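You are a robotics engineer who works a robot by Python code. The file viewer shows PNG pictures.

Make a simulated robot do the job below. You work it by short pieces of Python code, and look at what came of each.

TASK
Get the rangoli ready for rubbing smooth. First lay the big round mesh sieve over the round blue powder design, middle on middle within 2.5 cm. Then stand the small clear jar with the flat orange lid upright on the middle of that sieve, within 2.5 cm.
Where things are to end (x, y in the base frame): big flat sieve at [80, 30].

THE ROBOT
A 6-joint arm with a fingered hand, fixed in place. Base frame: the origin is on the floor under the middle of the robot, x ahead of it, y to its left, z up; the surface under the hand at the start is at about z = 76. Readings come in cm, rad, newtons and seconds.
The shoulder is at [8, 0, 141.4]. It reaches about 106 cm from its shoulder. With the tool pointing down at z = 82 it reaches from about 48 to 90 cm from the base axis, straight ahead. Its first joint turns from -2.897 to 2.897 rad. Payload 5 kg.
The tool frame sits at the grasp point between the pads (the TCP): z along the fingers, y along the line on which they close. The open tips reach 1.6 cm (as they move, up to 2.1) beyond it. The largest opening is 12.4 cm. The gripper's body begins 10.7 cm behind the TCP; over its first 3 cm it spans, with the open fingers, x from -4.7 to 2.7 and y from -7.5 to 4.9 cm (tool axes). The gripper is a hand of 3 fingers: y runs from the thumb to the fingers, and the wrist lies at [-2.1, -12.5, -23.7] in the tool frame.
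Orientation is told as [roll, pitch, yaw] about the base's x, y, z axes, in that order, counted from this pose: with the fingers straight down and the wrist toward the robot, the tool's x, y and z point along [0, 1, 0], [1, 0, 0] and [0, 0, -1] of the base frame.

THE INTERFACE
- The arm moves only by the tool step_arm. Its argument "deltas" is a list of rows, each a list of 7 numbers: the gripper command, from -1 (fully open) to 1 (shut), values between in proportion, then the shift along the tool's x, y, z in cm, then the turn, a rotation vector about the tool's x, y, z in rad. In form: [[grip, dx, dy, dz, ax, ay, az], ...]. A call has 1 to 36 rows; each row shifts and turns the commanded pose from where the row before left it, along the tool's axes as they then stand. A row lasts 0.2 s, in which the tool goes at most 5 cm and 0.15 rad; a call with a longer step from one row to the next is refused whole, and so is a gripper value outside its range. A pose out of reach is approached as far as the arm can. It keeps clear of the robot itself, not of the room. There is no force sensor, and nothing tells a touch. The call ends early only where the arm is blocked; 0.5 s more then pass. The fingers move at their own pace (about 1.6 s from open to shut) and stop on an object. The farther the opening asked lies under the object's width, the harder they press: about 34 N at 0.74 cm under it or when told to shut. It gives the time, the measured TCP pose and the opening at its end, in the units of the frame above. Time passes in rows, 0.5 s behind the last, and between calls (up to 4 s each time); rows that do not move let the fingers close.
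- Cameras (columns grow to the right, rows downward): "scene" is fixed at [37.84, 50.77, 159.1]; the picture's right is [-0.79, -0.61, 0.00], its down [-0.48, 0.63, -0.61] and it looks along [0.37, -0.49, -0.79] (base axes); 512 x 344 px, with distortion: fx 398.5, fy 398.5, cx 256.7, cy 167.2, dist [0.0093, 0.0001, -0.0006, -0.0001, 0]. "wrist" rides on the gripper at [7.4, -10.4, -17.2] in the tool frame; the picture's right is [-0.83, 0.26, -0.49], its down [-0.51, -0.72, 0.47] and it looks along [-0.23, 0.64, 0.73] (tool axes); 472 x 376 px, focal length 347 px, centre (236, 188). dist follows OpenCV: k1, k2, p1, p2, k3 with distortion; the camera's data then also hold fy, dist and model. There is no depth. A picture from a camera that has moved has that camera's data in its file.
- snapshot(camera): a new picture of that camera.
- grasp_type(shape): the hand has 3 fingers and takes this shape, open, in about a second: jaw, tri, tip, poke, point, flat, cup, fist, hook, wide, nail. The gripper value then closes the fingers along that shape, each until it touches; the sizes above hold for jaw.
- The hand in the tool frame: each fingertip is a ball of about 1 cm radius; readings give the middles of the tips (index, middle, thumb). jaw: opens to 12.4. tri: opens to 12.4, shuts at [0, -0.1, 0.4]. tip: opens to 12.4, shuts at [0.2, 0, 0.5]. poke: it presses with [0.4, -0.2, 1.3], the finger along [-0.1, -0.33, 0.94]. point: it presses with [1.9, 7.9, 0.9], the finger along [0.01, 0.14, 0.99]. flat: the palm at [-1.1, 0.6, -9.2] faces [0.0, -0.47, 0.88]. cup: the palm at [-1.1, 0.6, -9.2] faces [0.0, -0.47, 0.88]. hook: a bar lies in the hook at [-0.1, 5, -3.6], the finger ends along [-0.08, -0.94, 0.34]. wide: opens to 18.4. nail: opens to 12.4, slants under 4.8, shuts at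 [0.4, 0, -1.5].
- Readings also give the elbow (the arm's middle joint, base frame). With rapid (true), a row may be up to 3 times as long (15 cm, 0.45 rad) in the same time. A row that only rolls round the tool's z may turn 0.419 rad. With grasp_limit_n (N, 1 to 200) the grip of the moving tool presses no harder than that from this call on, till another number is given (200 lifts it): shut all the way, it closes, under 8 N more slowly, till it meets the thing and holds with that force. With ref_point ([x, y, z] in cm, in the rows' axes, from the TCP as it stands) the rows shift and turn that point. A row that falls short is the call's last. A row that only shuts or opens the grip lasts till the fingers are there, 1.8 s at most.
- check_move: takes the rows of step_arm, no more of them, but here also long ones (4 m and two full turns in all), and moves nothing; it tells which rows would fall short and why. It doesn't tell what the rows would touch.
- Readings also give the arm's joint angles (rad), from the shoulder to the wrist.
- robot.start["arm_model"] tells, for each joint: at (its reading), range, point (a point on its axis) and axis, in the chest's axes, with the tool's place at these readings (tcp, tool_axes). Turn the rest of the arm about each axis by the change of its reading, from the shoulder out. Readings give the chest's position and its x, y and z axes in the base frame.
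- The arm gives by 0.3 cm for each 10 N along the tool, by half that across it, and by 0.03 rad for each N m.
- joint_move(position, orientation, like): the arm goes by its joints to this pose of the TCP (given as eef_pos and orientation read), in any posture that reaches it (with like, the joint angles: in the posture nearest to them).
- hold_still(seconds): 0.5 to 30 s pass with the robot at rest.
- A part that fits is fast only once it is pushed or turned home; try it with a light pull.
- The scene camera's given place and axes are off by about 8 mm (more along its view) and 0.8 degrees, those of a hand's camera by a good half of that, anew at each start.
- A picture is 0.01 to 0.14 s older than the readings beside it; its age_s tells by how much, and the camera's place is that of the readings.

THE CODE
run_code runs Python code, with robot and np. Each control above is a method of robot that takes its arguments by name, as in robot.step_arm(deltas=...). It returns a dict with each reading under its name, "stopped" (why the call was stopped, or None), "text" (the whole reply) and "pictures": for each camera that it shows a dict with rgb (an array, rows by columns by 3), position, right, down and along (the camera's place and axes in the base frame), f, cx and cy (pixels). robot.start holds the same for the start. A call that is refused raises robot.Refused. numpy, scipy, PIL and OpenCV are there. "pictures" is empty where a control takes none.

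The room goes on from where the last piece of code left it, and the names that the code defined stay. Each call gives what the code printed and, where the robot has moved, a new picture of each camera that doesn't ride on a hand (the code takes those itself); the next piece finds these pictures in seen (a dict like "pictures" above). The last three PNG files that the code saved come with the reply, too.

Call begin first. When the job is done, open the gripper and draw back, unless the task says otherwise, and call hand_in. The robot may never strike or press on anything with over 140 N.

Request:
begin()

```text
The code runs in /workdir/runs/start0.
t: 0.0
eef_pos: [71.25, -21.79, 97.5]
orientation: [0.0, 0.0, 0.001]
grip_width: 12.36
shape: jaw
fingertips: [[0.91, 7.11, 0.37], [-1.63, 7.2, 0.55], [0.12, -7.16, 0.17]]
joint angles: [0.443, 0.471, 0.0, 1.632, 0.262, -1.506, -0.379]
elbow: [28.34, -9.57, 106.21]
chest position: [0.03, -0.07, 141.33]
chest axes: [[1.0, 0.0, 0.0], [0.0, 1.0, 0.0], [0.0, 0.0, 1.0]]
at 0 s; pictures: scene
```

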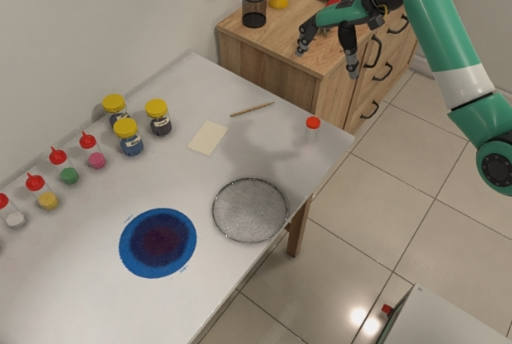

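```python
import numpy as np, cv2
from PIL import Image
s=robot.start
for k,v in s.items():
    if k!='pictures': print(k,v)
for k,p in s['pictures'].items():
    print(k,{a:b for a,b in p.items() if a!='rgb'})
def save(p,name,sc=3,box=None):
    im=Image.fromarray(p['rgb'] if isinstance(p,dict) else p)
    if box: im=im.crop(box)
    im=im.resize((int(im.width*sc),int(im.height*sc)),Image.BICUBIC); im.save(name)
sp=s['pictures']['scene']
save(sp,'a.png',3)
r=robot.snapshot(camera='wrist')
print(r.keys())
wp=r['pictures']['wrist']
print({a:b for a,b in wp.items() if a!='rgb'})
save(wp,'b.png',2)
```

```text
stopped None
text t: 0.0
eef_pos: [71.25, -21.79, 97.5]
orientation: [0.0, 0.0, 0.001]
grip_width: 12.36
shape: jaw
fingertips: [[0.91, 7.11, 0.37], [-1.63, 7.2, 0.55], [0.12, -7.16, 0.17]]
joint angles: [0.443, 0.471, 0.0, 1.632, 0.262, -1.506, -0.379]
elbow: [28.34, -9.57, 106.21]
chest position: [0.03, -0.07, 141.33]
chest axes: [[1.0, 0.0, 0.0], [0.0, 1.0, 0.0], [0.0, 0.0, 1.0]]
t 0.0
eef_pos [71.25, -21.79, 97.5]
orientation [0.0, 0.0, 0.001]
grip_width 12.36
shape jaw
fingertips [[0.91, 7.11, 0.37], [-1.63, 7.2, 0.55], [0.12, -7.16, 0.17]]
joint angles [0.443, 0.471, 0.0, 1.632, 0.262, -1.506, -0.379]
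elbow [28.34, -9.57, 106.21]
chest position [0.03, -0.07, 141.33]
chest axes [[1.0, 0.0, 0.0], [0.0, 1.0, 0.0], [0.0, 0.0, 1.0]]
arm_model {'at': [0.44314, 0.47072, 0.0, 1.63153, 0.26162, -1.50692, -0.37943], 'range': [[-2.86234, 2.86234], [-1.15192, 2.16421], [0.0, 0.0], [0.03491, 2.56563], [-2.86234, 2.86234], [-2.00713, 0.95993], [-3.00197, 3.00197]], 'point': [[8.0, 0.0, 10.69], [8.0, 0.0, 0.02], [13.1, -2.42, -11.08], [28.19, -9.58, -35.17], [39.18, -14.8, -32.61], [58.66, -24.05, -19.93], [62.88, -24.05, -25.52]], 'axis': [[0.0, 0.0, -1.0], [-0.4288, -0.9034, 0.0], [0.0, 0.0, 0.0], [-0.4288, -0.9034, 0.0], [0.7787, -0.3697, 0.5069], [-0.2958, -0.9289, -0.2229], [0.6019, 0.0, -0.7986]], 'slides': [False, False, False, False, False, False, False], 'tcp': [71.15, -21.91, -43.68], 'tool_axes': [[0.0, 1.0, 0.0], [1.0, 0.0, 0.0], [0.0, 0.0, -1.0]]}
scene {'position': array([ 37.84,  50.77, 159.1 ]), 'right': array([-0.7945, -0.6073,  0.    ]), 'down': array([-0.4793,  0.627 , -0.6141]), 'along': array([ 0.3729, -0.4879, -0.7893]), 'f': 398.5, 'cx': 256.7, 'cy': 167.2, 'fy': 398.5, 'dist': array([ 0.0093,  0.0001, -0.0006, -0.0001,  0.    ]), 'model': 'radial', 'age_s': 0.039}
wrist {'position': array([ 60.77, -14.57, 115.06]), 'right': array([ 0.263 , -0.8299,  0.492 ]), 'down': array([-0.7217, -0.5077, -0.4706]), 'along': array([ 0.6404, -0.2313, -0.7324]), 'f': 347.1, 'cx': 236.0, 'cy': 188.0, 'age_s': 0.046}
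dict_keys(['stopped', 'text', 'taken', 'pictures'])
{'position': array([ 60.77, -14.57, 115.06]), 'right': array([ 0.263 , -0.8299,  0.492 ]), 'down': array([-0.7217, -0.5077, -0.4706]), 'along': array([ 0.6404, -0.2313, -0.7324]), 'f': 347.1, 'cx': 236.0, 'cy': 188.0, 'age_s': 0.046}
at 0 s; pictures: a.png, b.png
```

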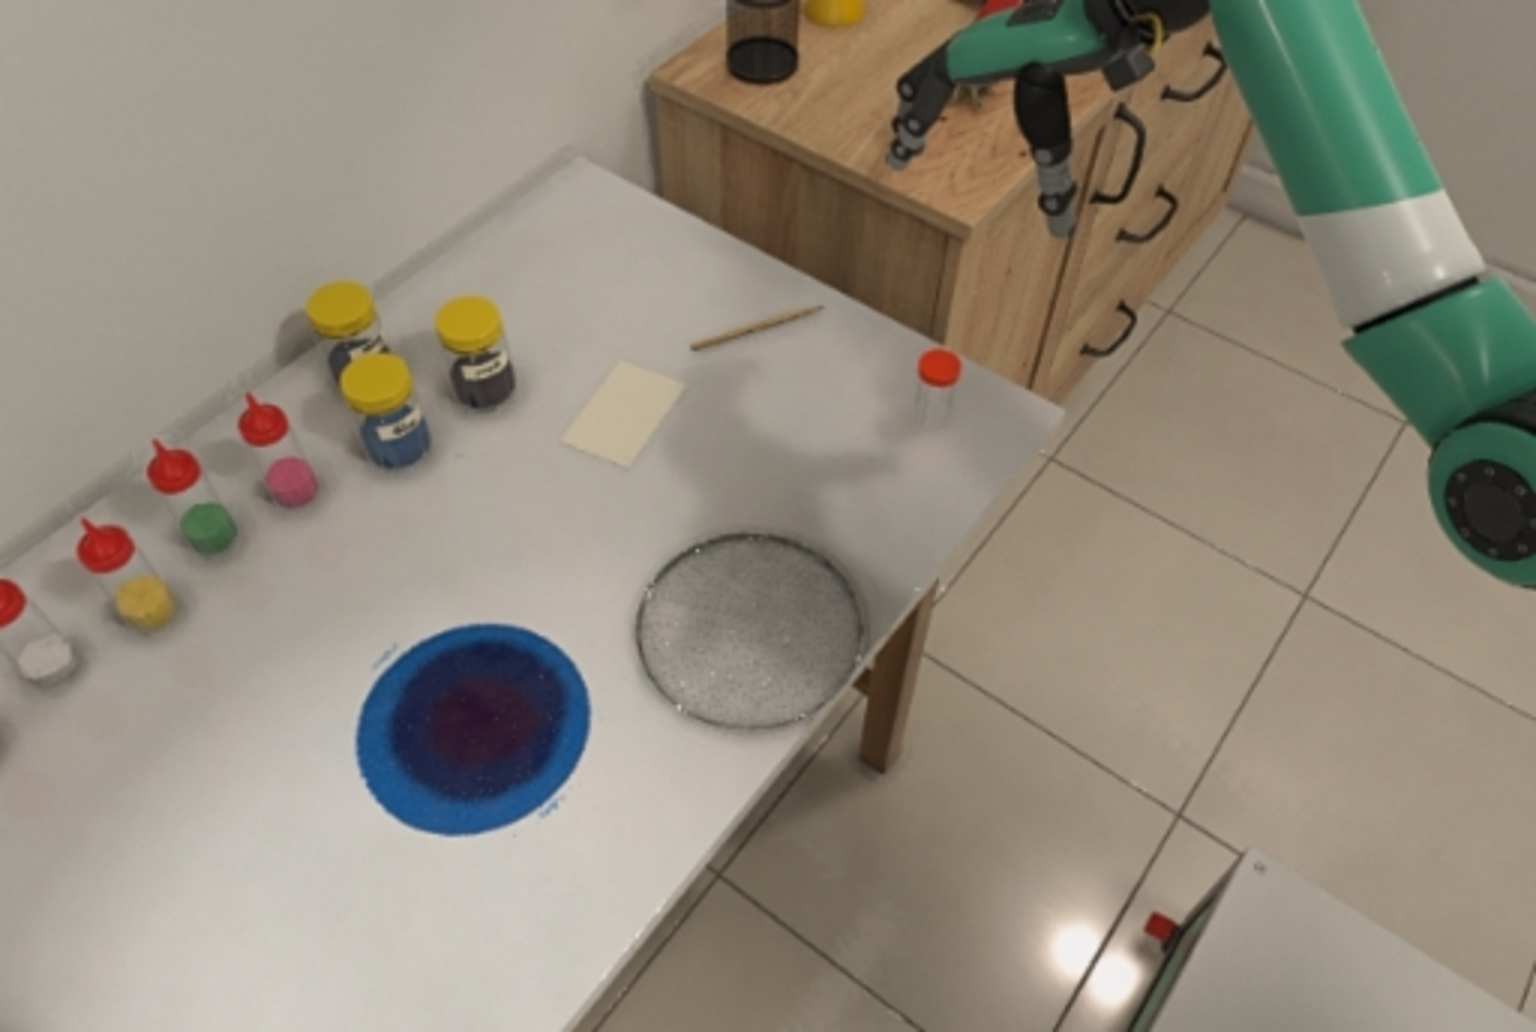

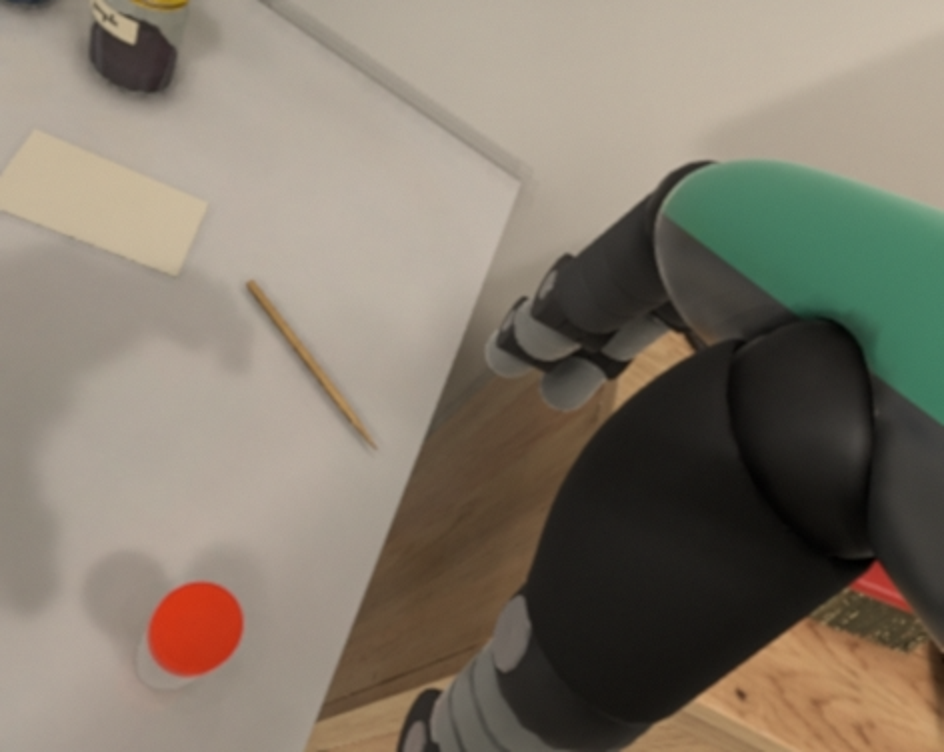

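```python
from scipy.spatial.transform import Rotation as Rot
def ray(p,u,v):
    x=(u-p['cx'])/p['f']; y=(v-p['cy'])/p.get('fy',p['f'])
    if 'dist' in p:
        K=np.array([[p['f'],0,p['cx']],[0,p['fy'],p['cy']],[0,0,1]])
        x,y=cv2.undistortPoints(np.array([[[u,v]]],float),K,np.array(p['dist']))[0,0]
    d=x*np.array(p['right'])+y*np.array(p['down'])+np.array(p['along'])
    return np.array(p['position']),d/np.linalg.norm(d)
def onz(p,u,v,z=76):
    o,d=ray(p,u,v); return o+d*(z-o[2])/d[2]
def proj(p,X):
    X=np.atleast_2d(X)-np.array(p['position'])
    c=np.c_[X@p['right'],X@p['down'],X@p['along']]
    x=c[:,0]/c[:,2]; y=c[:,1]/c[:,2]
    if 'dist' in p:
        k1,k2,p1,p2,k3=p['dist']; r2=x*x+y*y; k=1+k1*r2+k2*r2**2+k3*r2**3
        x,y=x*k+2*p1*x*y+p2*(r2+2*x*x), y*k+p1*(r2+2*y*y)+2*p2*x*y
    return np.c_[x*p['f']+p['cx'],y*p.get('fy',p['f'])+p['cy']]
def tri(rays):
    A=np.zeros((3,3));b=np.zeros(3)
    for o,d in rays:
        M=np.eye(3)-np.outer(d,d);A+=M;b+=M@o
    X=np.linalg.solve(A,b)
    return X,[round(float(np.linalg.norm(np.cross(X-o,d))),2) for o,d in rays]
def S(u,v,sc=3): return ((u+.5)/sc-.5,(v+.5)/sc-.5)
np.set_printoptions(precision=2,suppress=True)
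for n,(u,v) in dict(blueL=(357,745),blueR=(591,710),blueT=(485,624),blueB=(460,834),sL=(637,630),sR=(866,632),sT=(750,534),sB=(750,729),corner=(1063,412),e2=(565,1030),c2=(575,155),jarb=(932,420)).items():
    print(n,onz(sp,*S(u,v)))
print('lid',tri([ray(sp,*S(939,366)),ray(wp,*S(196,628,2))]))
print('stick',tri([ray(sp,*S(693,348)),ray(wp,*S(250,283,2))]))
print('stick',tri([ray(sp,*S(823,307)),ray(wp,*S(377,449,2))]))
print('paper',tri([ray(sp,*S(686,383)),ray(wp,*S(177,275,2))]))
print('paper',tri([ray(sp,*S(622,362)),ray(wp,*S(208,203,2))]))
print('corner',tri([ray(sp,*S(578,157)),ray(wp,*S(520,182,2))]))
save(sp,'a.png',9,(200,165,305,255))
save(sp,'b.png',12,(290,105,335,155))
```

```text
blueL [87.92 37.05 76.  ]
blueR [75.82 24.08 76.  ]
blueT [88.02 23.55 76.  ]
blueB [76.53 37.23 76.  ]
sL [77.79 16.45 76.  ]
sR [62.89  5.3  76.  ]
sT [76.46  3.24 76.  ]
sB [65.02 17.88 76.  ]
corner [ 61.93 -25.7   76.  ]
e2 [61.24 42.37 76.  ]
c2 [125.17 -26.81  76.  ]
jarb [ 71.12 -17.42  76.  ]
lid (array([ 69.72, -16.74,  83.82]), [1.15, 1.15])
stick (array([92.64, -9.83, 76.85]), [1.32, 1.32])
stick (array([ 86.24, -22.44,  76.61]), [1.29, 1.29])
paper (array([90.14, -5.9 , 76.9 ]), [1.35, 1.35])
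paper (array([97.  , -4.37, 76.64]), [1.29, 1.29])
corner (array([123.11, -25.5 ,  75.63]), [1.45, 1.45])
at 0 s; pictures: a.png, b.png
```

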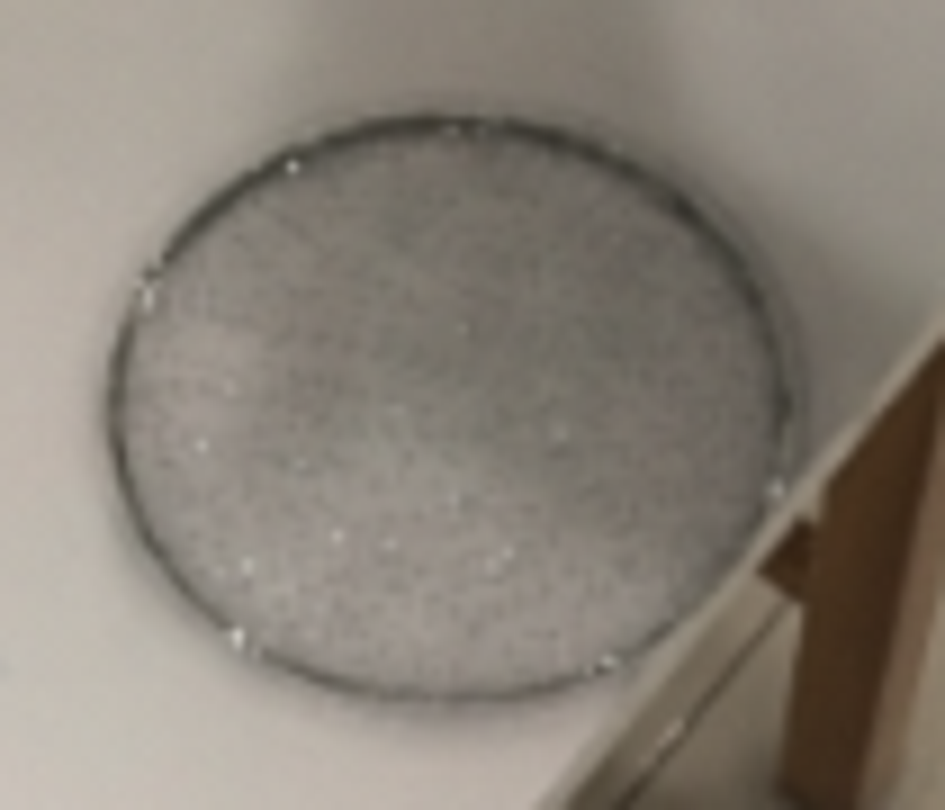

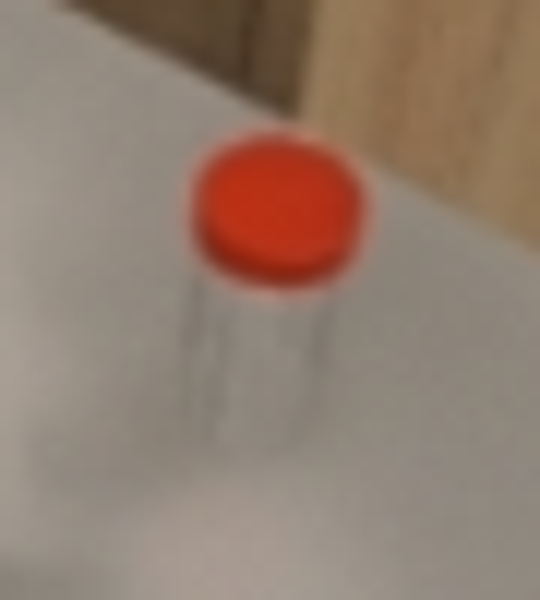

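```python
R0=np.array([[0,1,0],[1,0,0],[0,0,-1.]]).T
def Rof(o): return Rot.from_euler('xyz',o).as_matrix()@R0
def oof(R): return Rot.from_matrix(R@R0.T).as_euler('xyz')
st={'p':np.array(s['eef_pos']),'R':Rof(s['orientation']),'g':-1,'last':s}
def upd(r):
    st['last']=r; st['p']=np.array(r['eef_pos']); st['R']=Rof(r['orientation'])
def rows_to(p0,Ra,p1,Rb,g,step=3.0,ast=0.1):
    rv=Rot.from_matrix(Ra.T@Rb).as_rotvec()
    n=int(max(1,np.ceil(np.linalg.norm(p1-p0)/step),np.ceil(np.linalg.norm(rv)/ast)))
    rows=[];R=Ra.copy()
    for i in range(n):
        d=R.T@((p1-p0)/n); rows.append([g,*map(float,d),*map(float,rv/n)])
        R=R@Rot.from_rotvec(rv/n).as_matrix()
    return rows
def show(r): print('t',r['t'],'pos',r['eef_pos'],'ori',r['orientation'],'w',r['grip_width'],'stop',r['stopped'],'q',r['joint angles'])
def go(p,o=None,g=None,step=3.0,ast=0.1,check=False,**kw):
    p=np.array(p,float); Rb=st['R'] if o is None else (Rof(o) if np.ndim(o)==1 else o)
    if g is None: g=st['g']
    rows=rows_to(st['p'],st['R'],p,Rb,g,step,ast)
    if check:
        print(robot.check_move(deltas=rows[:36])['text']); return
    st['g']=g
    for i in range(0,len(rows),36):
        r=robot.step_arm(deltas=rows[i:i+36],**kw); upd(r)
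        if r['stopped']: print(r['text']); break
    show(r); return r
views=[]
def snap(name=None,sc=2):
    p=robot.snapshot(camera='wrist')['pictures']['wrist']
    p['tcp']=st['p'].copy(); p['R']=st['R'].copy()
    views.append(p)
    if name: save(p,name,sc)
    print('view',len(views)-1,p['position'])
    return p
wp['tcp']=st['p'].copy(); wp['R']=st['R'].copy(); views.append(wp)
go([66,-2,97.5],[0,0,0],check=True)
r=go([66,-2,97.5],[0,0,0])
print(r['text'])
snap('a.png')
go([66,12,97.5],[0,0,0])
snap('b.png')
```

```text
every row is in reach
fingertips at the last pose, as now bent (base frame): [[73.0, -1.2, 97.3], [73.1, -3.7, 97.2], [58.7, -2.1, 97.5]]
t 1.9 pos [65.86, -2.04, 97.44] ori [-0.002, -0.002, 0.001] w 12.37 stop None q [0.091, 0.246, 0.0, 1.977, 0.052, -1.58, -0.072]
t: 1.9
eef_pos: [65.86, -2.04, 97.44]
orientation: [-0.002, -0.002, 0.001]
grip_width: 12.37
shape: jaw
fingertips: [[0.91, 7.11, 0.37], [-1.63, 7.2, 0.55], [0.12, -7.16, 0.17]]
joint angles: [0.091, 0.246, 0.0, 1.977, 0.052, -1.58, -0.072]
elbow: [21.93, -1.33, 102.19]
joints allow a turn about the tool's z of: [1.396, -1.396]
chest position: [0.03, -0.08, 141.33]
chest axes: [[1.0, 0.0, 0.0], [0.0, 1.0, 0.0001], [0.0, -0.0001, 1.0]]
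view 1 [ 55.48   5.38 114.89]
t 3.4 pos [66.19, 12.03, 97.66] ori [-0.002, 0.0, 0.0] w 12.37 stop None q [-0.215, 0.272, 0.0, 1.948, -0.131, -1.585, 0.169]
view 2 [ 55.74  19.46 115.02]
at 3 s; pictures: scene, a.png, b.png
```

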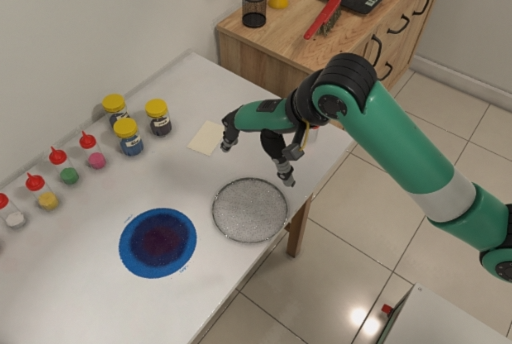

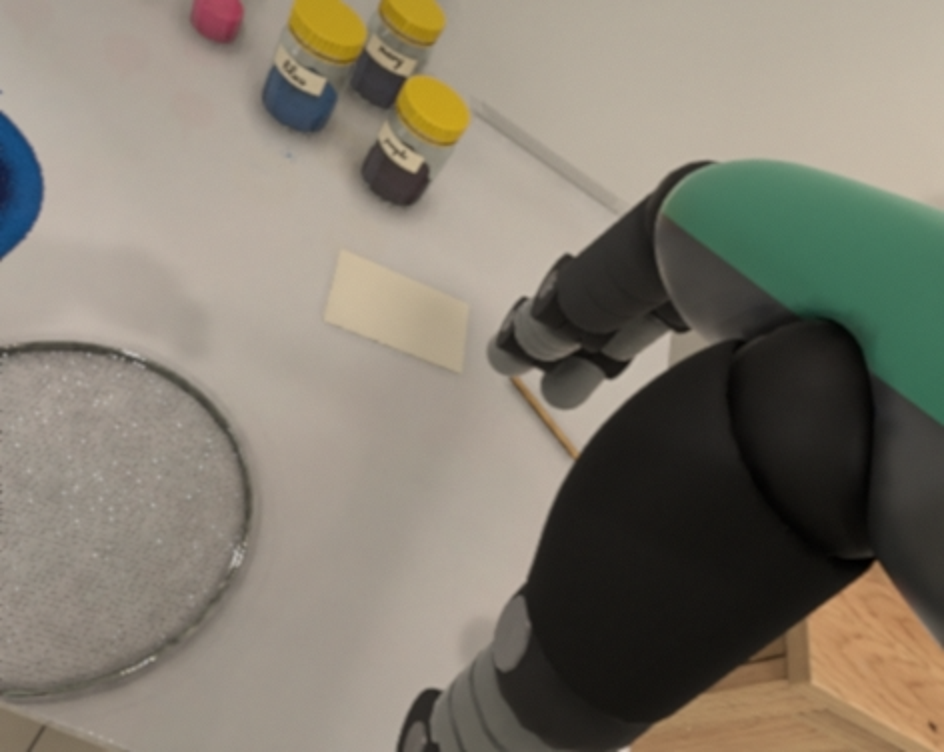

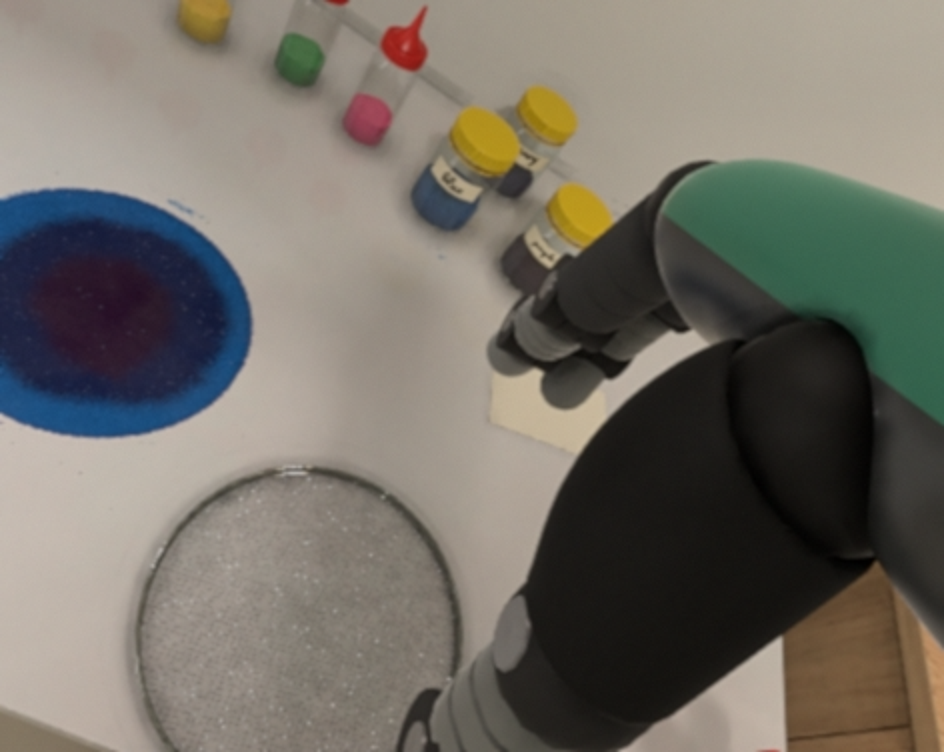

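```python
go([66,23,97.5],[0,0,0])
snap('a.png')
go([61,10,89],[0,0,0],check=True)
go([61,10,89],[0,0,0])
snap('b.png')
go([58,4,86],[0,-0.3,0],check=True)
```

```text
t 4.7 pos [65.87, 22.97, 97.55] ori [-0.002, 0.0, 0.0] w 12.37 stop None q [-0.428, 0.339, 0.0, 1.84, -0.255, -1.578, 0.347]
view 3 [ 55.56  30.15 114.89]
every row is in reach
fingertips at the last pose, as now bent (base frame): [[68.1, 10.9, 88.6], [68.2, 8.4, 88.5], [53.8, 10.0, 88.8]]
t 6.3 pos [61.14, 9.93, 88.96] ori [0.003, -0.001, 0.001] w 12.37 stop None q [-0.185, 0.063, 0.0, 1.962, -0.11, -1.386, 0.171]
view 4 [ 50.79  17.19 106.31]
every row is in reach
fingertips at the last pose, as now bent (base frame): [[64.7, 5.0, 87.7], [64.9, 2.5, 87.7], [51.0, 4.1, 83.7]]
at 6 s; pictures: scene, a.png, b.png
```

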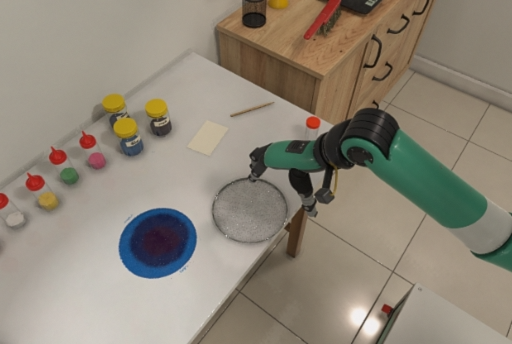

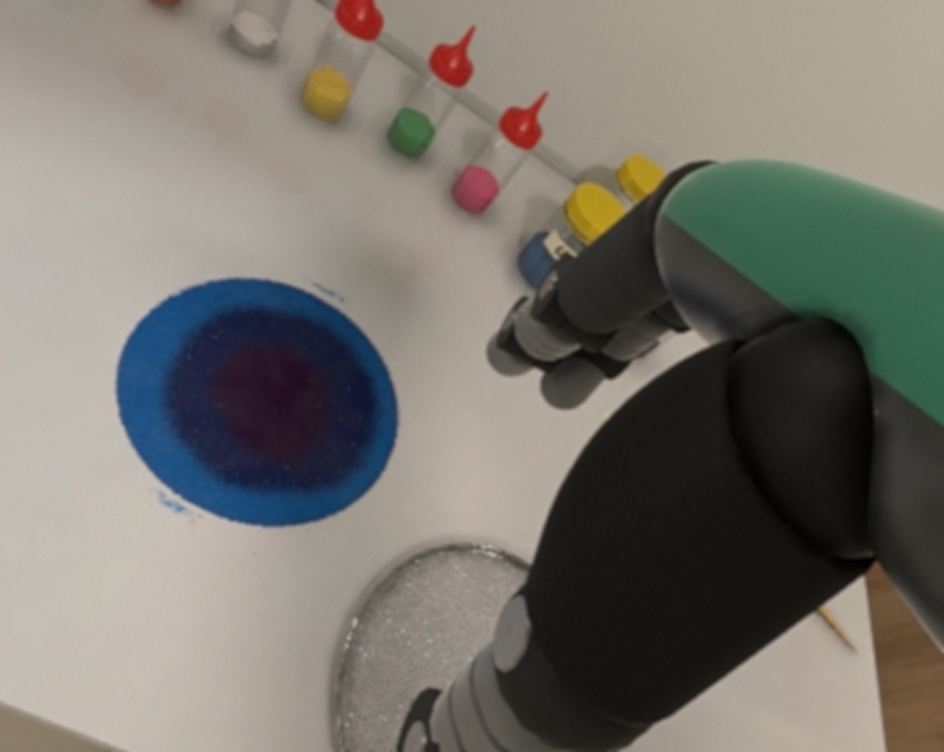

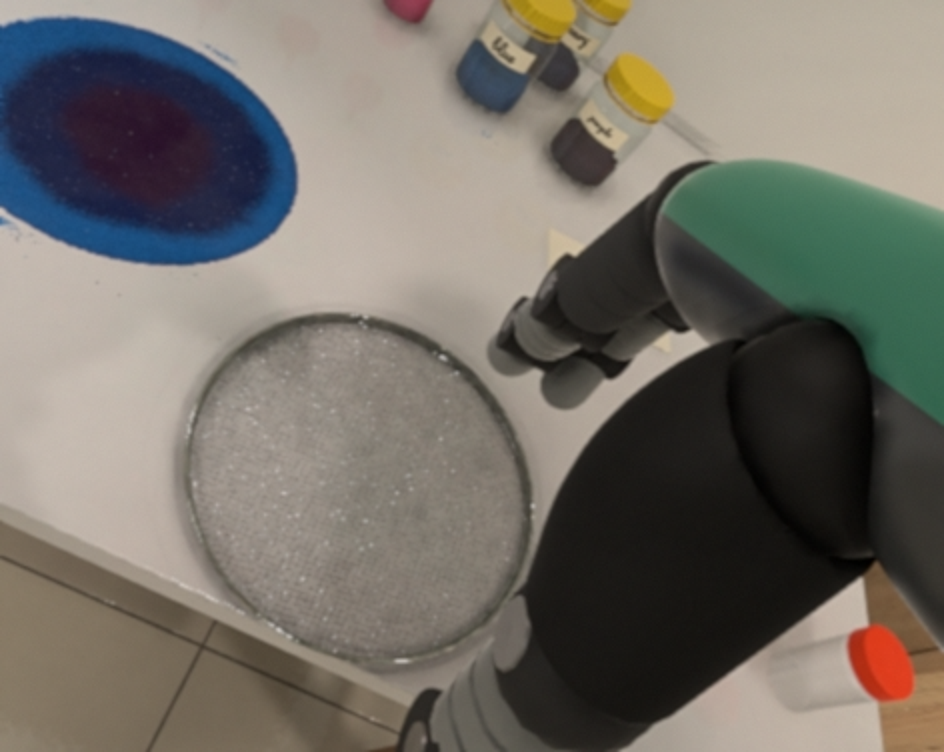

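```python
save(views[4],'a.png',5,(80,145,280,345))
for p,o in [([63,5,85],[0,-0.5,0]),([63,5,85],[0,-0.6,0]),([60,5,83],[0,-0.4,0]),([62,5,85],[0,-0.8,0])]:
    print(p,o); go(p,o,check=True)
```

```text
[63, 5, 85] [0, -0.5, 0]
every row is in reach
fingertips at the last pose, as now bent (base frame): [[69.3, 5.9, 88.1], [69.4, 3.4, 88.0], [56.6, 5.1, 81.4]]
[63, 5, 85] [0, -0.6, 0]
every row is in reach
fingertips at the last pose, as now bent (base frame): [[68.9, 6.0, 88.7], [69.1, 3.5, 88.6], [57.0, 5.1, 80.8]]
[60, 5, 83] [0, -0.4, 0]
every row is in reach
fingertips at the last pose, as now bent (base frame): [[66.5, 6.0, 85.4], [66.7, 3.5, 85.4], [53.3, 5.1, 80.1]]
[62, 5, 85] [0, -0.8, 0]
every row is in reach
fingertips at the last pose, as now bent (base frame): [[67.1, 5.9, 89.8], [67.2, 3.4, 89.8], [57.0, 5.1, 79.7]]
at 6 s; pictures: scene, a.png
```

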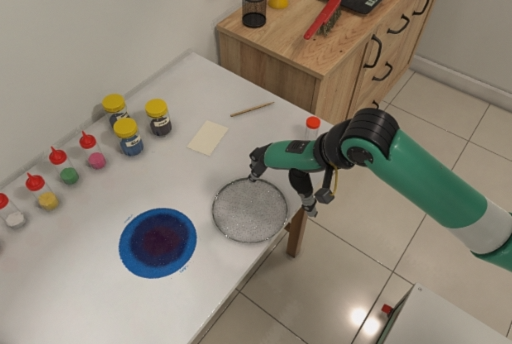

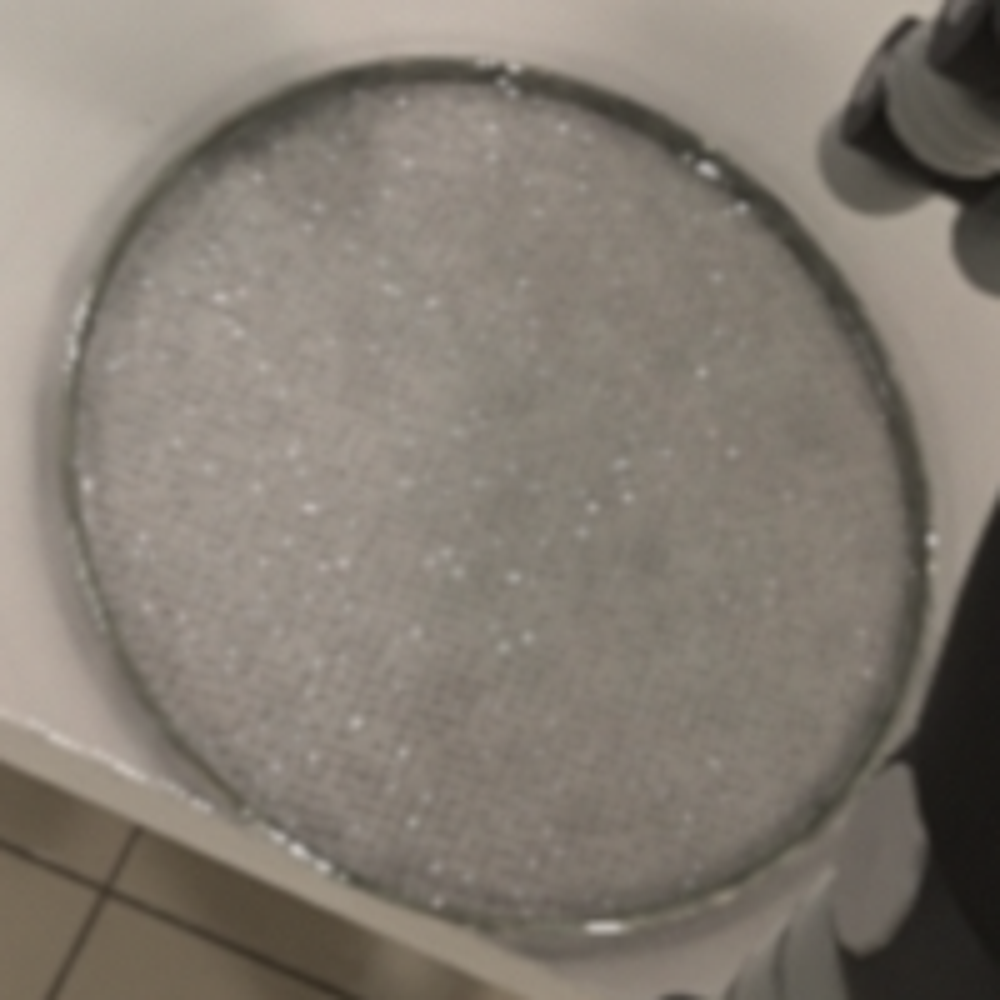

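```python
go([60,7,86],[0,-0.45,0])
snap('a.png')
go([58,7,82],[0,-0.6,0],check=True)
```

```text
t 7.8 pos [59.71, 7.07, 85.97] ori [0.005, -0.446, -0.005] w 12.38 stop None q [-0.162, -0.244, 0.0, 1.976, -0.237, -0.658, 0.271]
view 5 [43.05 14.43 97.17]
would fall short: row 2 (row 2: the arm would meet the robot's body; short by 1.2 cm and 0.035 rad; no clear posture reaches the last pose from here; it does with the tool turned by [0.0, 0.262, 0.0] rad about the base axes)
fingertips at the last pose, as now bent (base frame): [[64.2, 7.9, 85.8], [64.4, 5.4, 85.7], [52.3, 7.0, 77.8]]
at 8 s; pictures: scene, a.png
```

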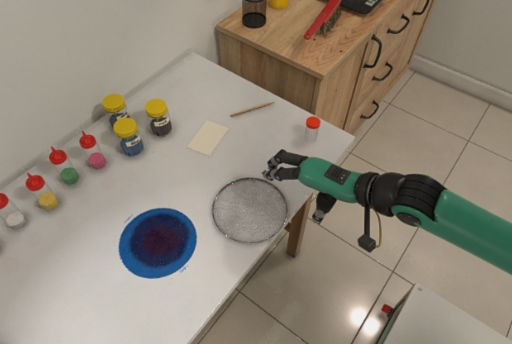

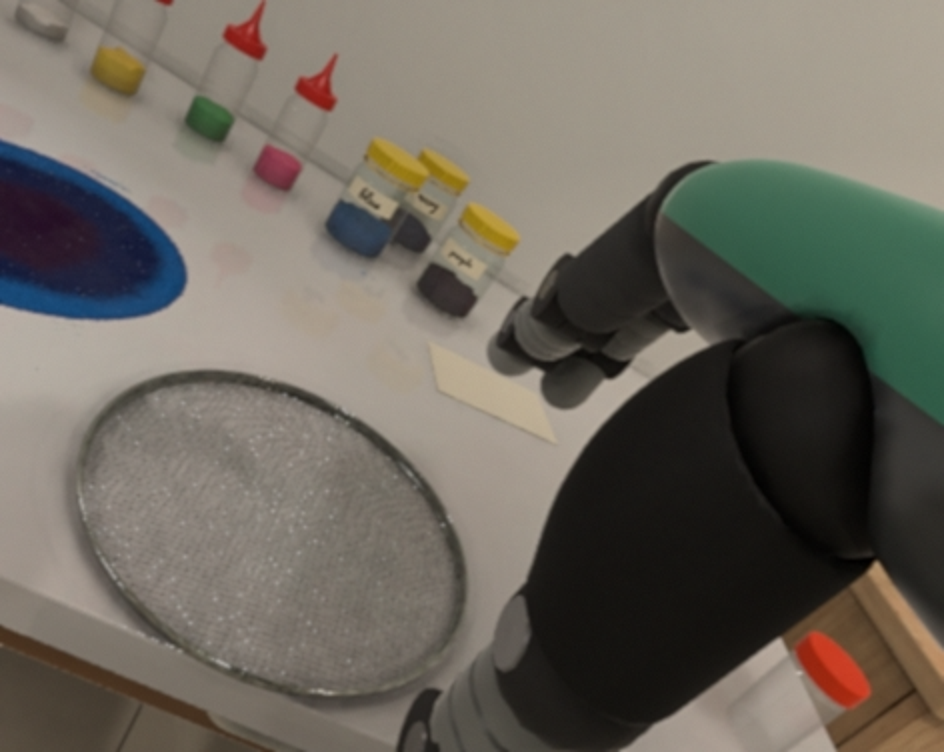

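```python
save(views[5],'a.png',7,(25,175,245,360))
save(views[5],'b.png',12,(90,175,190,235))
save(views[5],'c.png',12,(90,305,230,365))
```

```text
at 8 s; pictures: a.png, b.png, c.png
```

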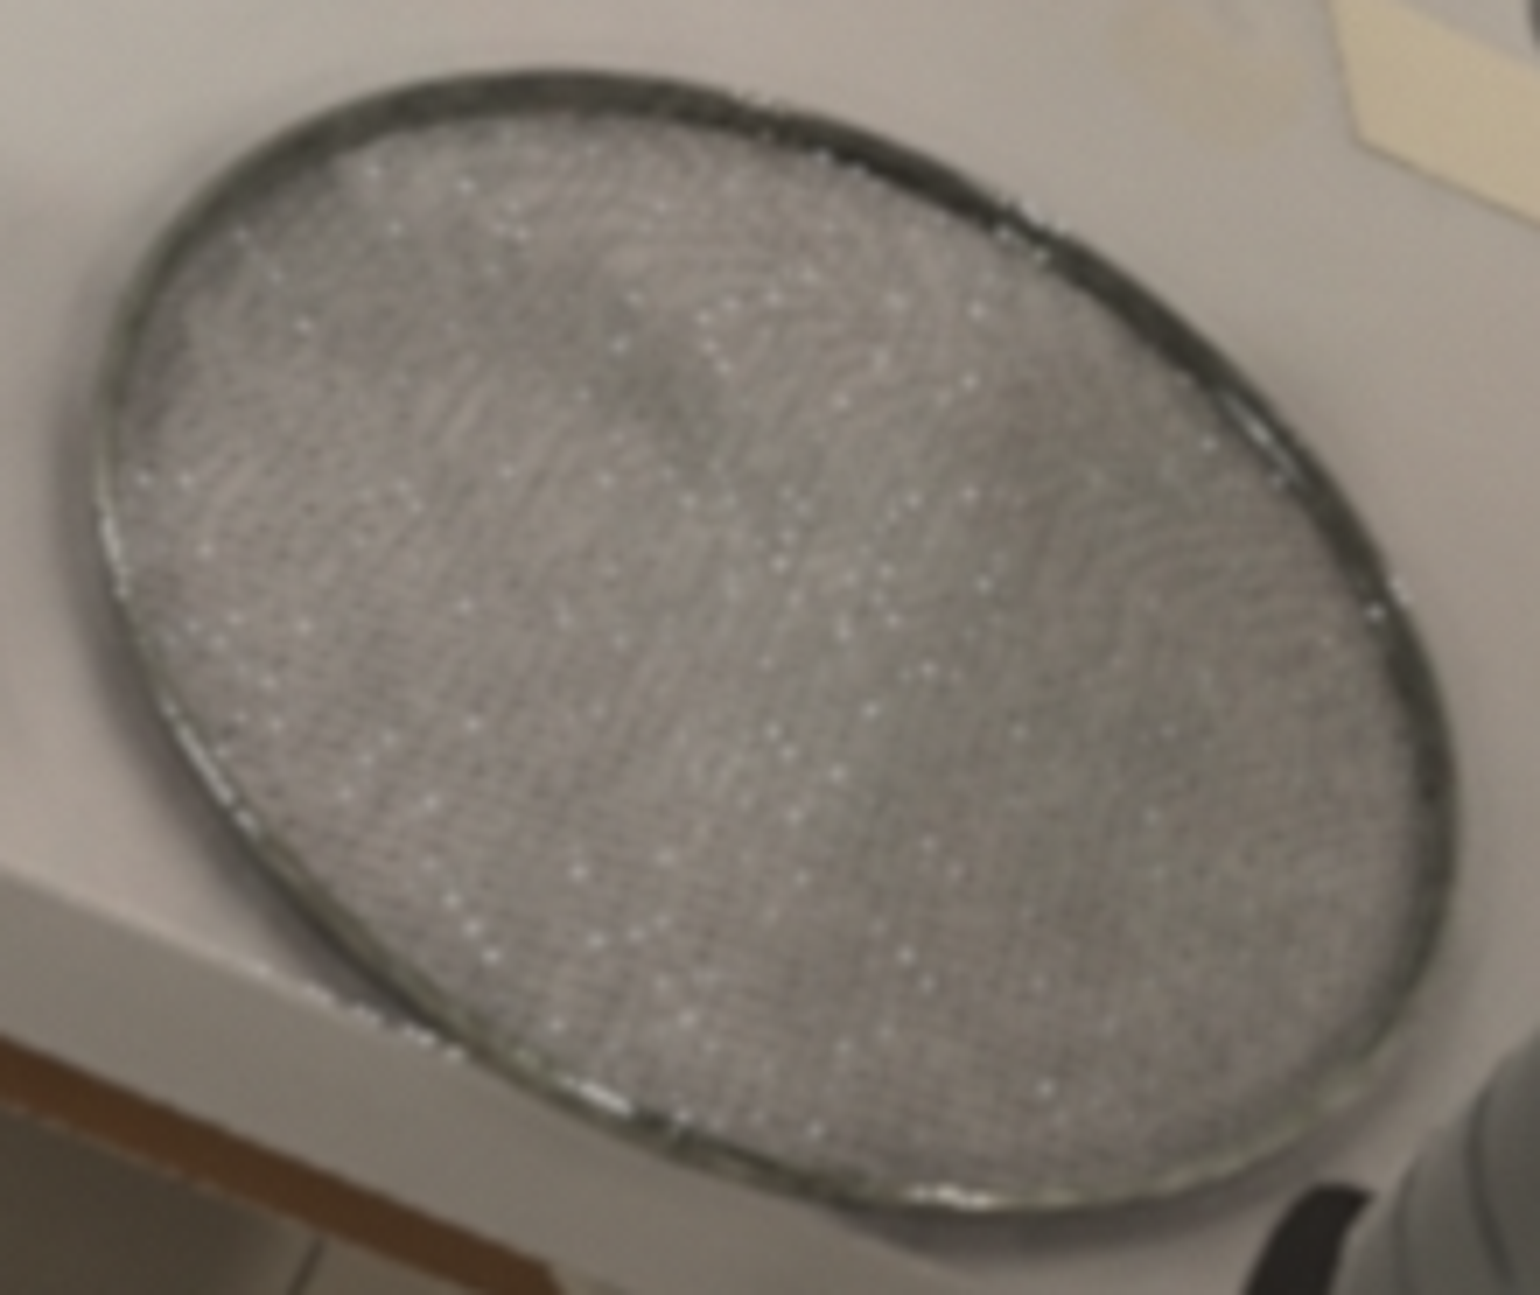

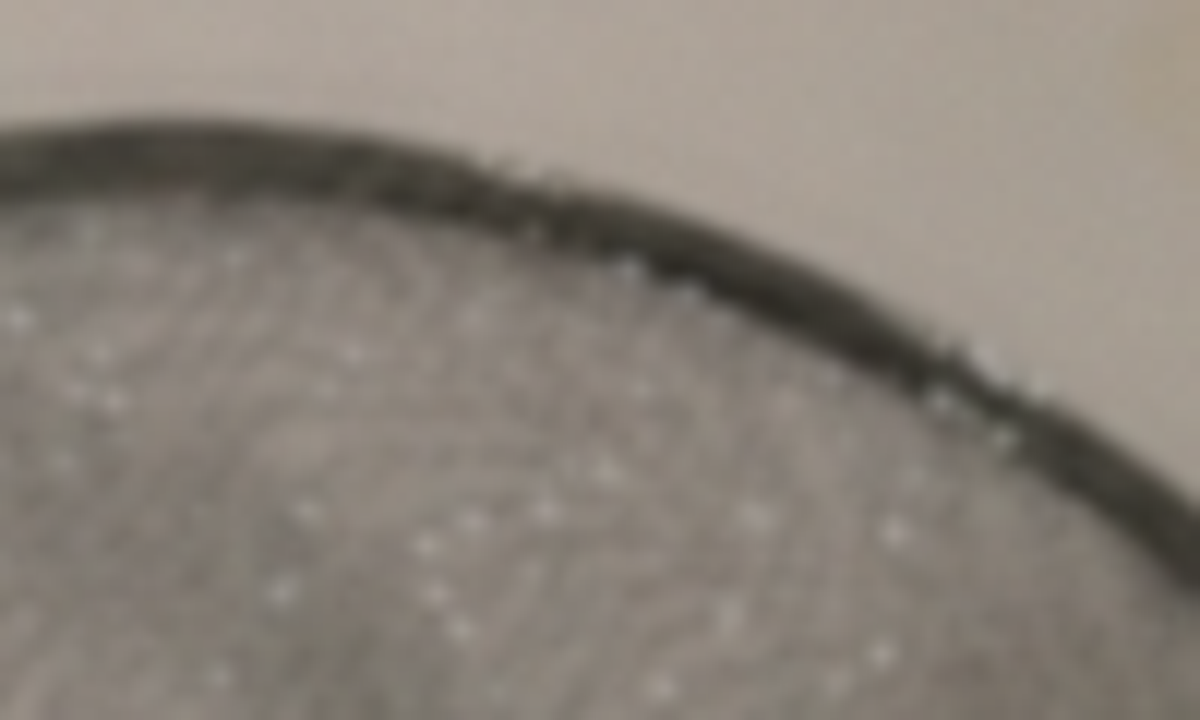

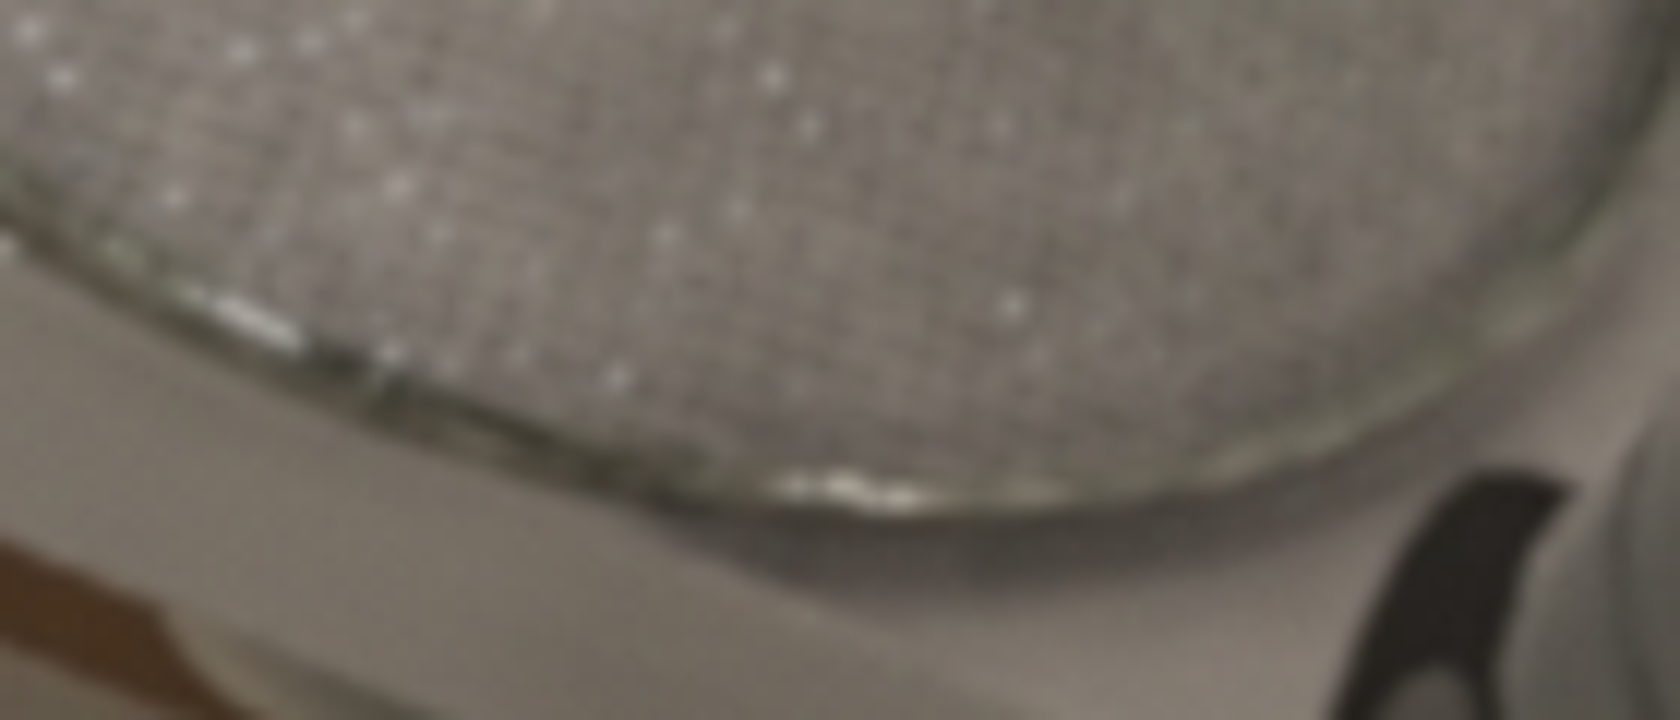

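```python
from scipy.optimize import least_squares
from scipy import ndimage as ndi
obs={ 'A':{0:(36,130),1:(341,250),4:(550,229),5:(429,342),'s':(561,440)},
'B':{0:(208,203),1:(469,305),'s':(622,362)},
'C':{0:(177,275),1:(461,372),4:(669,351),5:(556,443),'s':(686,383)},
'D':{1:(324,319),2:(490,421),5:(438,389),'s':(628,467)},
'speck':{1:(289,154),2:(441,257),4:(487,133),'s':(461,455)},
'pink':{2:(425,7),3:(546,93),5:(336,55),'s':(249,395)},
'green':{3:(473,26),5:(264,2),'s':(156,440)},
'tip':{0:(377,449),3:(857,653),'s':(823,307)},
'blunt':{0:(250,283),'s':(693,348)},
'lid':{0:(197,626),4:(888,662),5:(839,667),'s':(939,365)}}
obs={n:{k:S(*uv,3 if k=='s' else 2) for k,uv in d.items()} for n,d in obs.items()}
def blue_edge(p):
    im=p['rgb'].astype(float); b=ndi.gaussian_filter(im[...,2]-im[...,0],0.5)
    m=ndi.binary_fill_holes(b>35); lab,n=ndi.label(m); 
    c=proj(p,[80,30,76])[0]; 
    sz=ndi.sum(m,lab,range(1,n+1)); k=np.argmax(sz)+1
    cs,_=cv2.findContours((lab==k).astype(np.uint8),cv2.RETR_EXTERNAL,cv2.CHAIN_APPROX_NONE)
    c=cs[0][:,0,:].astype(float); 
    H,W=b.shape
    return c[(c[:,0]>2)&(c[:,1]>2)&(c[:,0]<W-3)&(c[:,1]<H-3)]
bl={k:blue_edge(views[k])[::8] for k in (3,)}
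bl['s']=blue_edge(sp)[::5]
def corr(p,x):
    q=dict(p); M=np.c_[p['right'],p['down'],p['along']]
    M2=M@Rot.from_rotvec(x[3:6]).as_matrix()
    q['position']=np.array(p['position'])+M@x[:3]; q['right'],q['down'],q['along']=M2.T
    return q
names=list(obs)
def cam(k,x): return corr(sp,x[6:12]) if k=='s' else corr(views[k],x[:6])
def res(x):
    out=[x[:3]/0.35,x[3:6]/0.006,x[6:9]/0.7,x[9:12]/0.01]
    for i,n in enumerate(names):
        X=x[16+3*i:19+3*i]
        for k,uv in obs[n].items(): out.append((proj(cam(k,x),X)[0]-uv)/1.0)
        if n in 'ABCD' or n=='speck': out.append([(X[2]-x[15])/0.1])
    for k,e in bl.items():
        c=cam(k,x); P=np.array([onz(c,u,v,x[15]+0.1) for u,v in e])
        out.append((np.linalg.norm(P[:,:2]-x[12:14],axis=1)-x[14])/0.3)
    return np.concatenate(out)
x0=np.r_[np.zeros(12),80,30,9,76,np.concatenate([tri([ray(sp if k=='s' else views[k],*uv) for k,uv in obs[n].items()])[0] for n in names])]
sol=least_squares(res,x0,loss='soft_l1'); x=sol.x
np.set_printoptions(precision=3,suppress=True)
print(x[:6],x[6:12],x[12:16],sol.cost)
for i,n in enumerate(names):
    X=x[16+3*i:19+3*i]; print(n,X,{k:np.round(proj(cam(k,x),X)[0]-uv,1).tolist() for k,uv in obs[n].items()})
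XC=x.copy()
```

```text
[-0.253 -0.012  0.82   0.002 -0.002  0.007] [ 0.343  0.2    2.135 -0.014  0.01  -0.008] [79.612 30.191  8.452 76.066] 16.508445909643058
A [93.478  6.264 76.093] {0: [0.1, 0.6], 1: [0.5, -0.1], 4: [-0.2, 0.1], 5: [-0.5, -0.6], 's': [-0.1, 0.5]}
B [95.763 -4.308 76.082] {0: [0.1, 0.6], 1: [-0.3, -0.4], 's': [-0.2, -0.2]}
C [89.256 -5.702 76.048] {0: [-0.2, -0.2], 1: [0.0, -0.3], 4: [0.6, 0.5], 5: [0.1, -0.1], 's': [-0.5, 0.6]}
D [86.94   4.867 76.058] {1: [-0.1, -0.2], 2: [0.6, 0.6], 5: [-0.2, -0.2], 's': [-0.3, 0.2]}
speck [99.258 13.428 76.089] {1: [-0.1, 0.2], 2: [0.1, -0.2], 4: [0.5, 0.6], 's': [-1.9, 1.6]}
pink [107.311  24.077  88.276] {2: [0.5, 1.6], 3: [-0.5, -0.3], 5: [-0.1, -0.7], 's': [-0.2, -0.3]}
green [109.029  31.202  88.224] {3: [0.0, 0.3], 5: [0.0, -0.1], 's': [-0.2, -0.0]}
tip [ 84.965 -21.964  76.279] {0: [-0.2, 0.2], 3: [-0.1, -0.6], 's': [1.0, -0.4]}
blunt [91.484 -9.613 76.295] {0: [0.0, -0.0], 's': [0.0, 0.0]}
lid [ 69.393 -16.812  82.315] {0: [0.1, -0.1], 4: [0.2, 1.0], 5: [-0.6, -0.6], 's': [0.7, 0.1]}
at 8 s; pictures: none, as the robot has not moved
```

```python
def W(p): return corr(p,XC[:6])
def SC(p): return corr(p,XC[6:12])
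def circ(c,r,z,n=180):
    a=np.linspace(0,2*np.pi,n,endpoint=False); return np.c_[c[0]+r*np.cos(a),c[1]+r*np.sin(a),np.full(n,z)]
def Z(u,v,sc,box): return (box[0]+(u+.5)/sc-.5, box[1]+(v+.5)/sc-.5)
# outer silhouette points
o5=[Z(u,v,7,(25,175)) for u,v in [(560,67),(400,88),(250,155),(150,262),(100,390),(98,500),(130,640),(250,850),(400,1010),(560,1110),(760,1190),(980,1214),(1200,1185),(1400,1040),(1460,850),(1430,660),(1300,440),(1150,295),(900,152),(700,85)]]
o4=[Z(u,v,5,(80,145)) for u,v in [(440,57),(300,80),(170,165),(90,290),(63,430),(85,590),(160,735),(260,835),(420,910),(590,937),(760,880),(890,740),(935,560),(900,380),(800,225),(600,90)]]
os_=[Z(u,v,9,(200,165)) for u,v in [(450,114),(250,175),(130,305),(107,410),(150,550),(300,672),(450,703),(600,672),(790,420),(740,255),(600,145)]]
o2=[S(u,v,2) for u,v in [(295,464),(200,500),(150,568),(136,635),(150,710),(400,503),(450,572),(462,630)]]
o1=[S(u,v,2) for u,v in [(50,341),(170,369),(235,432),(254,500),(225,595),(130,673),(30,698)]]
E=[(W(views[5]),o5),(W(views[4]),o4),(SC(sp),os_),(W(views[2]),o2),(W(views[1]),o1)]
def rs(y):
    return np.concatenate([np.linalg.norm(np.array([onz(c,u,v,y[3]) for u,v in e])[:,:2]-y[:2],axis=1)-y[2] for c,e in E])
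so=least_squares(rs,[70,10,9,77]); print(so.x,np.std(so.fun)); print(np.round(so.fun,2))
sv=so.x
# table edge
for u,v in [(0,868),(300,985),(900,1255)]: print(onz(W(views[5]),*Z(u,v,7,(25,175)),76.07))
for u,v in [(0,712),(200,800),(550,970)]: print(onz(W(views[4]),*Z(u,v,5,(80,145)),76.07))
def overlay(p,curves,name,sc=4,box=None):
    box=box or (0,0,p['rgb'].shape[1],p['rgb'].shape[0])
    im=np.array(Image.fromarray(p['rgb']).crop(box).resize((int((box[2]-box[0])*sc),int((box[3]-box[1])*sc)),Image.BICUBIC))
    cols=[(255,0,0),(0,255,0),(0,255,255),(255,255,0),(255,0,255)]
    for i,cv in enumerate(curves):
        for u,v in proj(p,cv):
            cv2.circle(im,(int((u-box[0]+.5)*sc),int((v-box[1]+.5)*sc)),2,cols[i%5],-1)
    Image.fromarray(im).save(name)
overlay(W(views[5]),[circ(sv,sv[2],sv[3],90),circ(sv,sv[2]-.3,76.1,90)],'a.png',7,(25,175,245,360))
```

```text
[68.61  11.061  8.972 76.421] 0.09202724903275401
[ 0.1  -0.03 -0.1  -0.16 -0.14 -0.14 -0.11 -0.02  0.12  0.12  0.13  0.03
  0.06  0.07  0.04  0.07  0.06  0.04 -0.09  0.05  0.11  0.11  0.02 -0.04
 -0.07 -0.03  0.   -0.01 -0.14 -0.03 -0.06 -0.05 -0.    0.04  0.03  0.03
 -0.06 -0.21 -0.08 -0.04 -0.05 -0.04  0.03  0.02 -0.01 -0.05 -0.08  0.24
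  0.26  0.14  0.01 -0.11 -0.07 -0.09 -0.12  0.03 -0.   -0.02 -0.01  0.04
  0.08  0.14]
[59.794 17.056 76.07 ]
[59.923 14.297 76.07 ]
[59.844  8.069 76.07 ]
[59.984 17.409 76.07 ]
[60.051 14.01  76.07 ]
[59.942  7.453 76.07 ]
at 8 s; pictures: a.png
```

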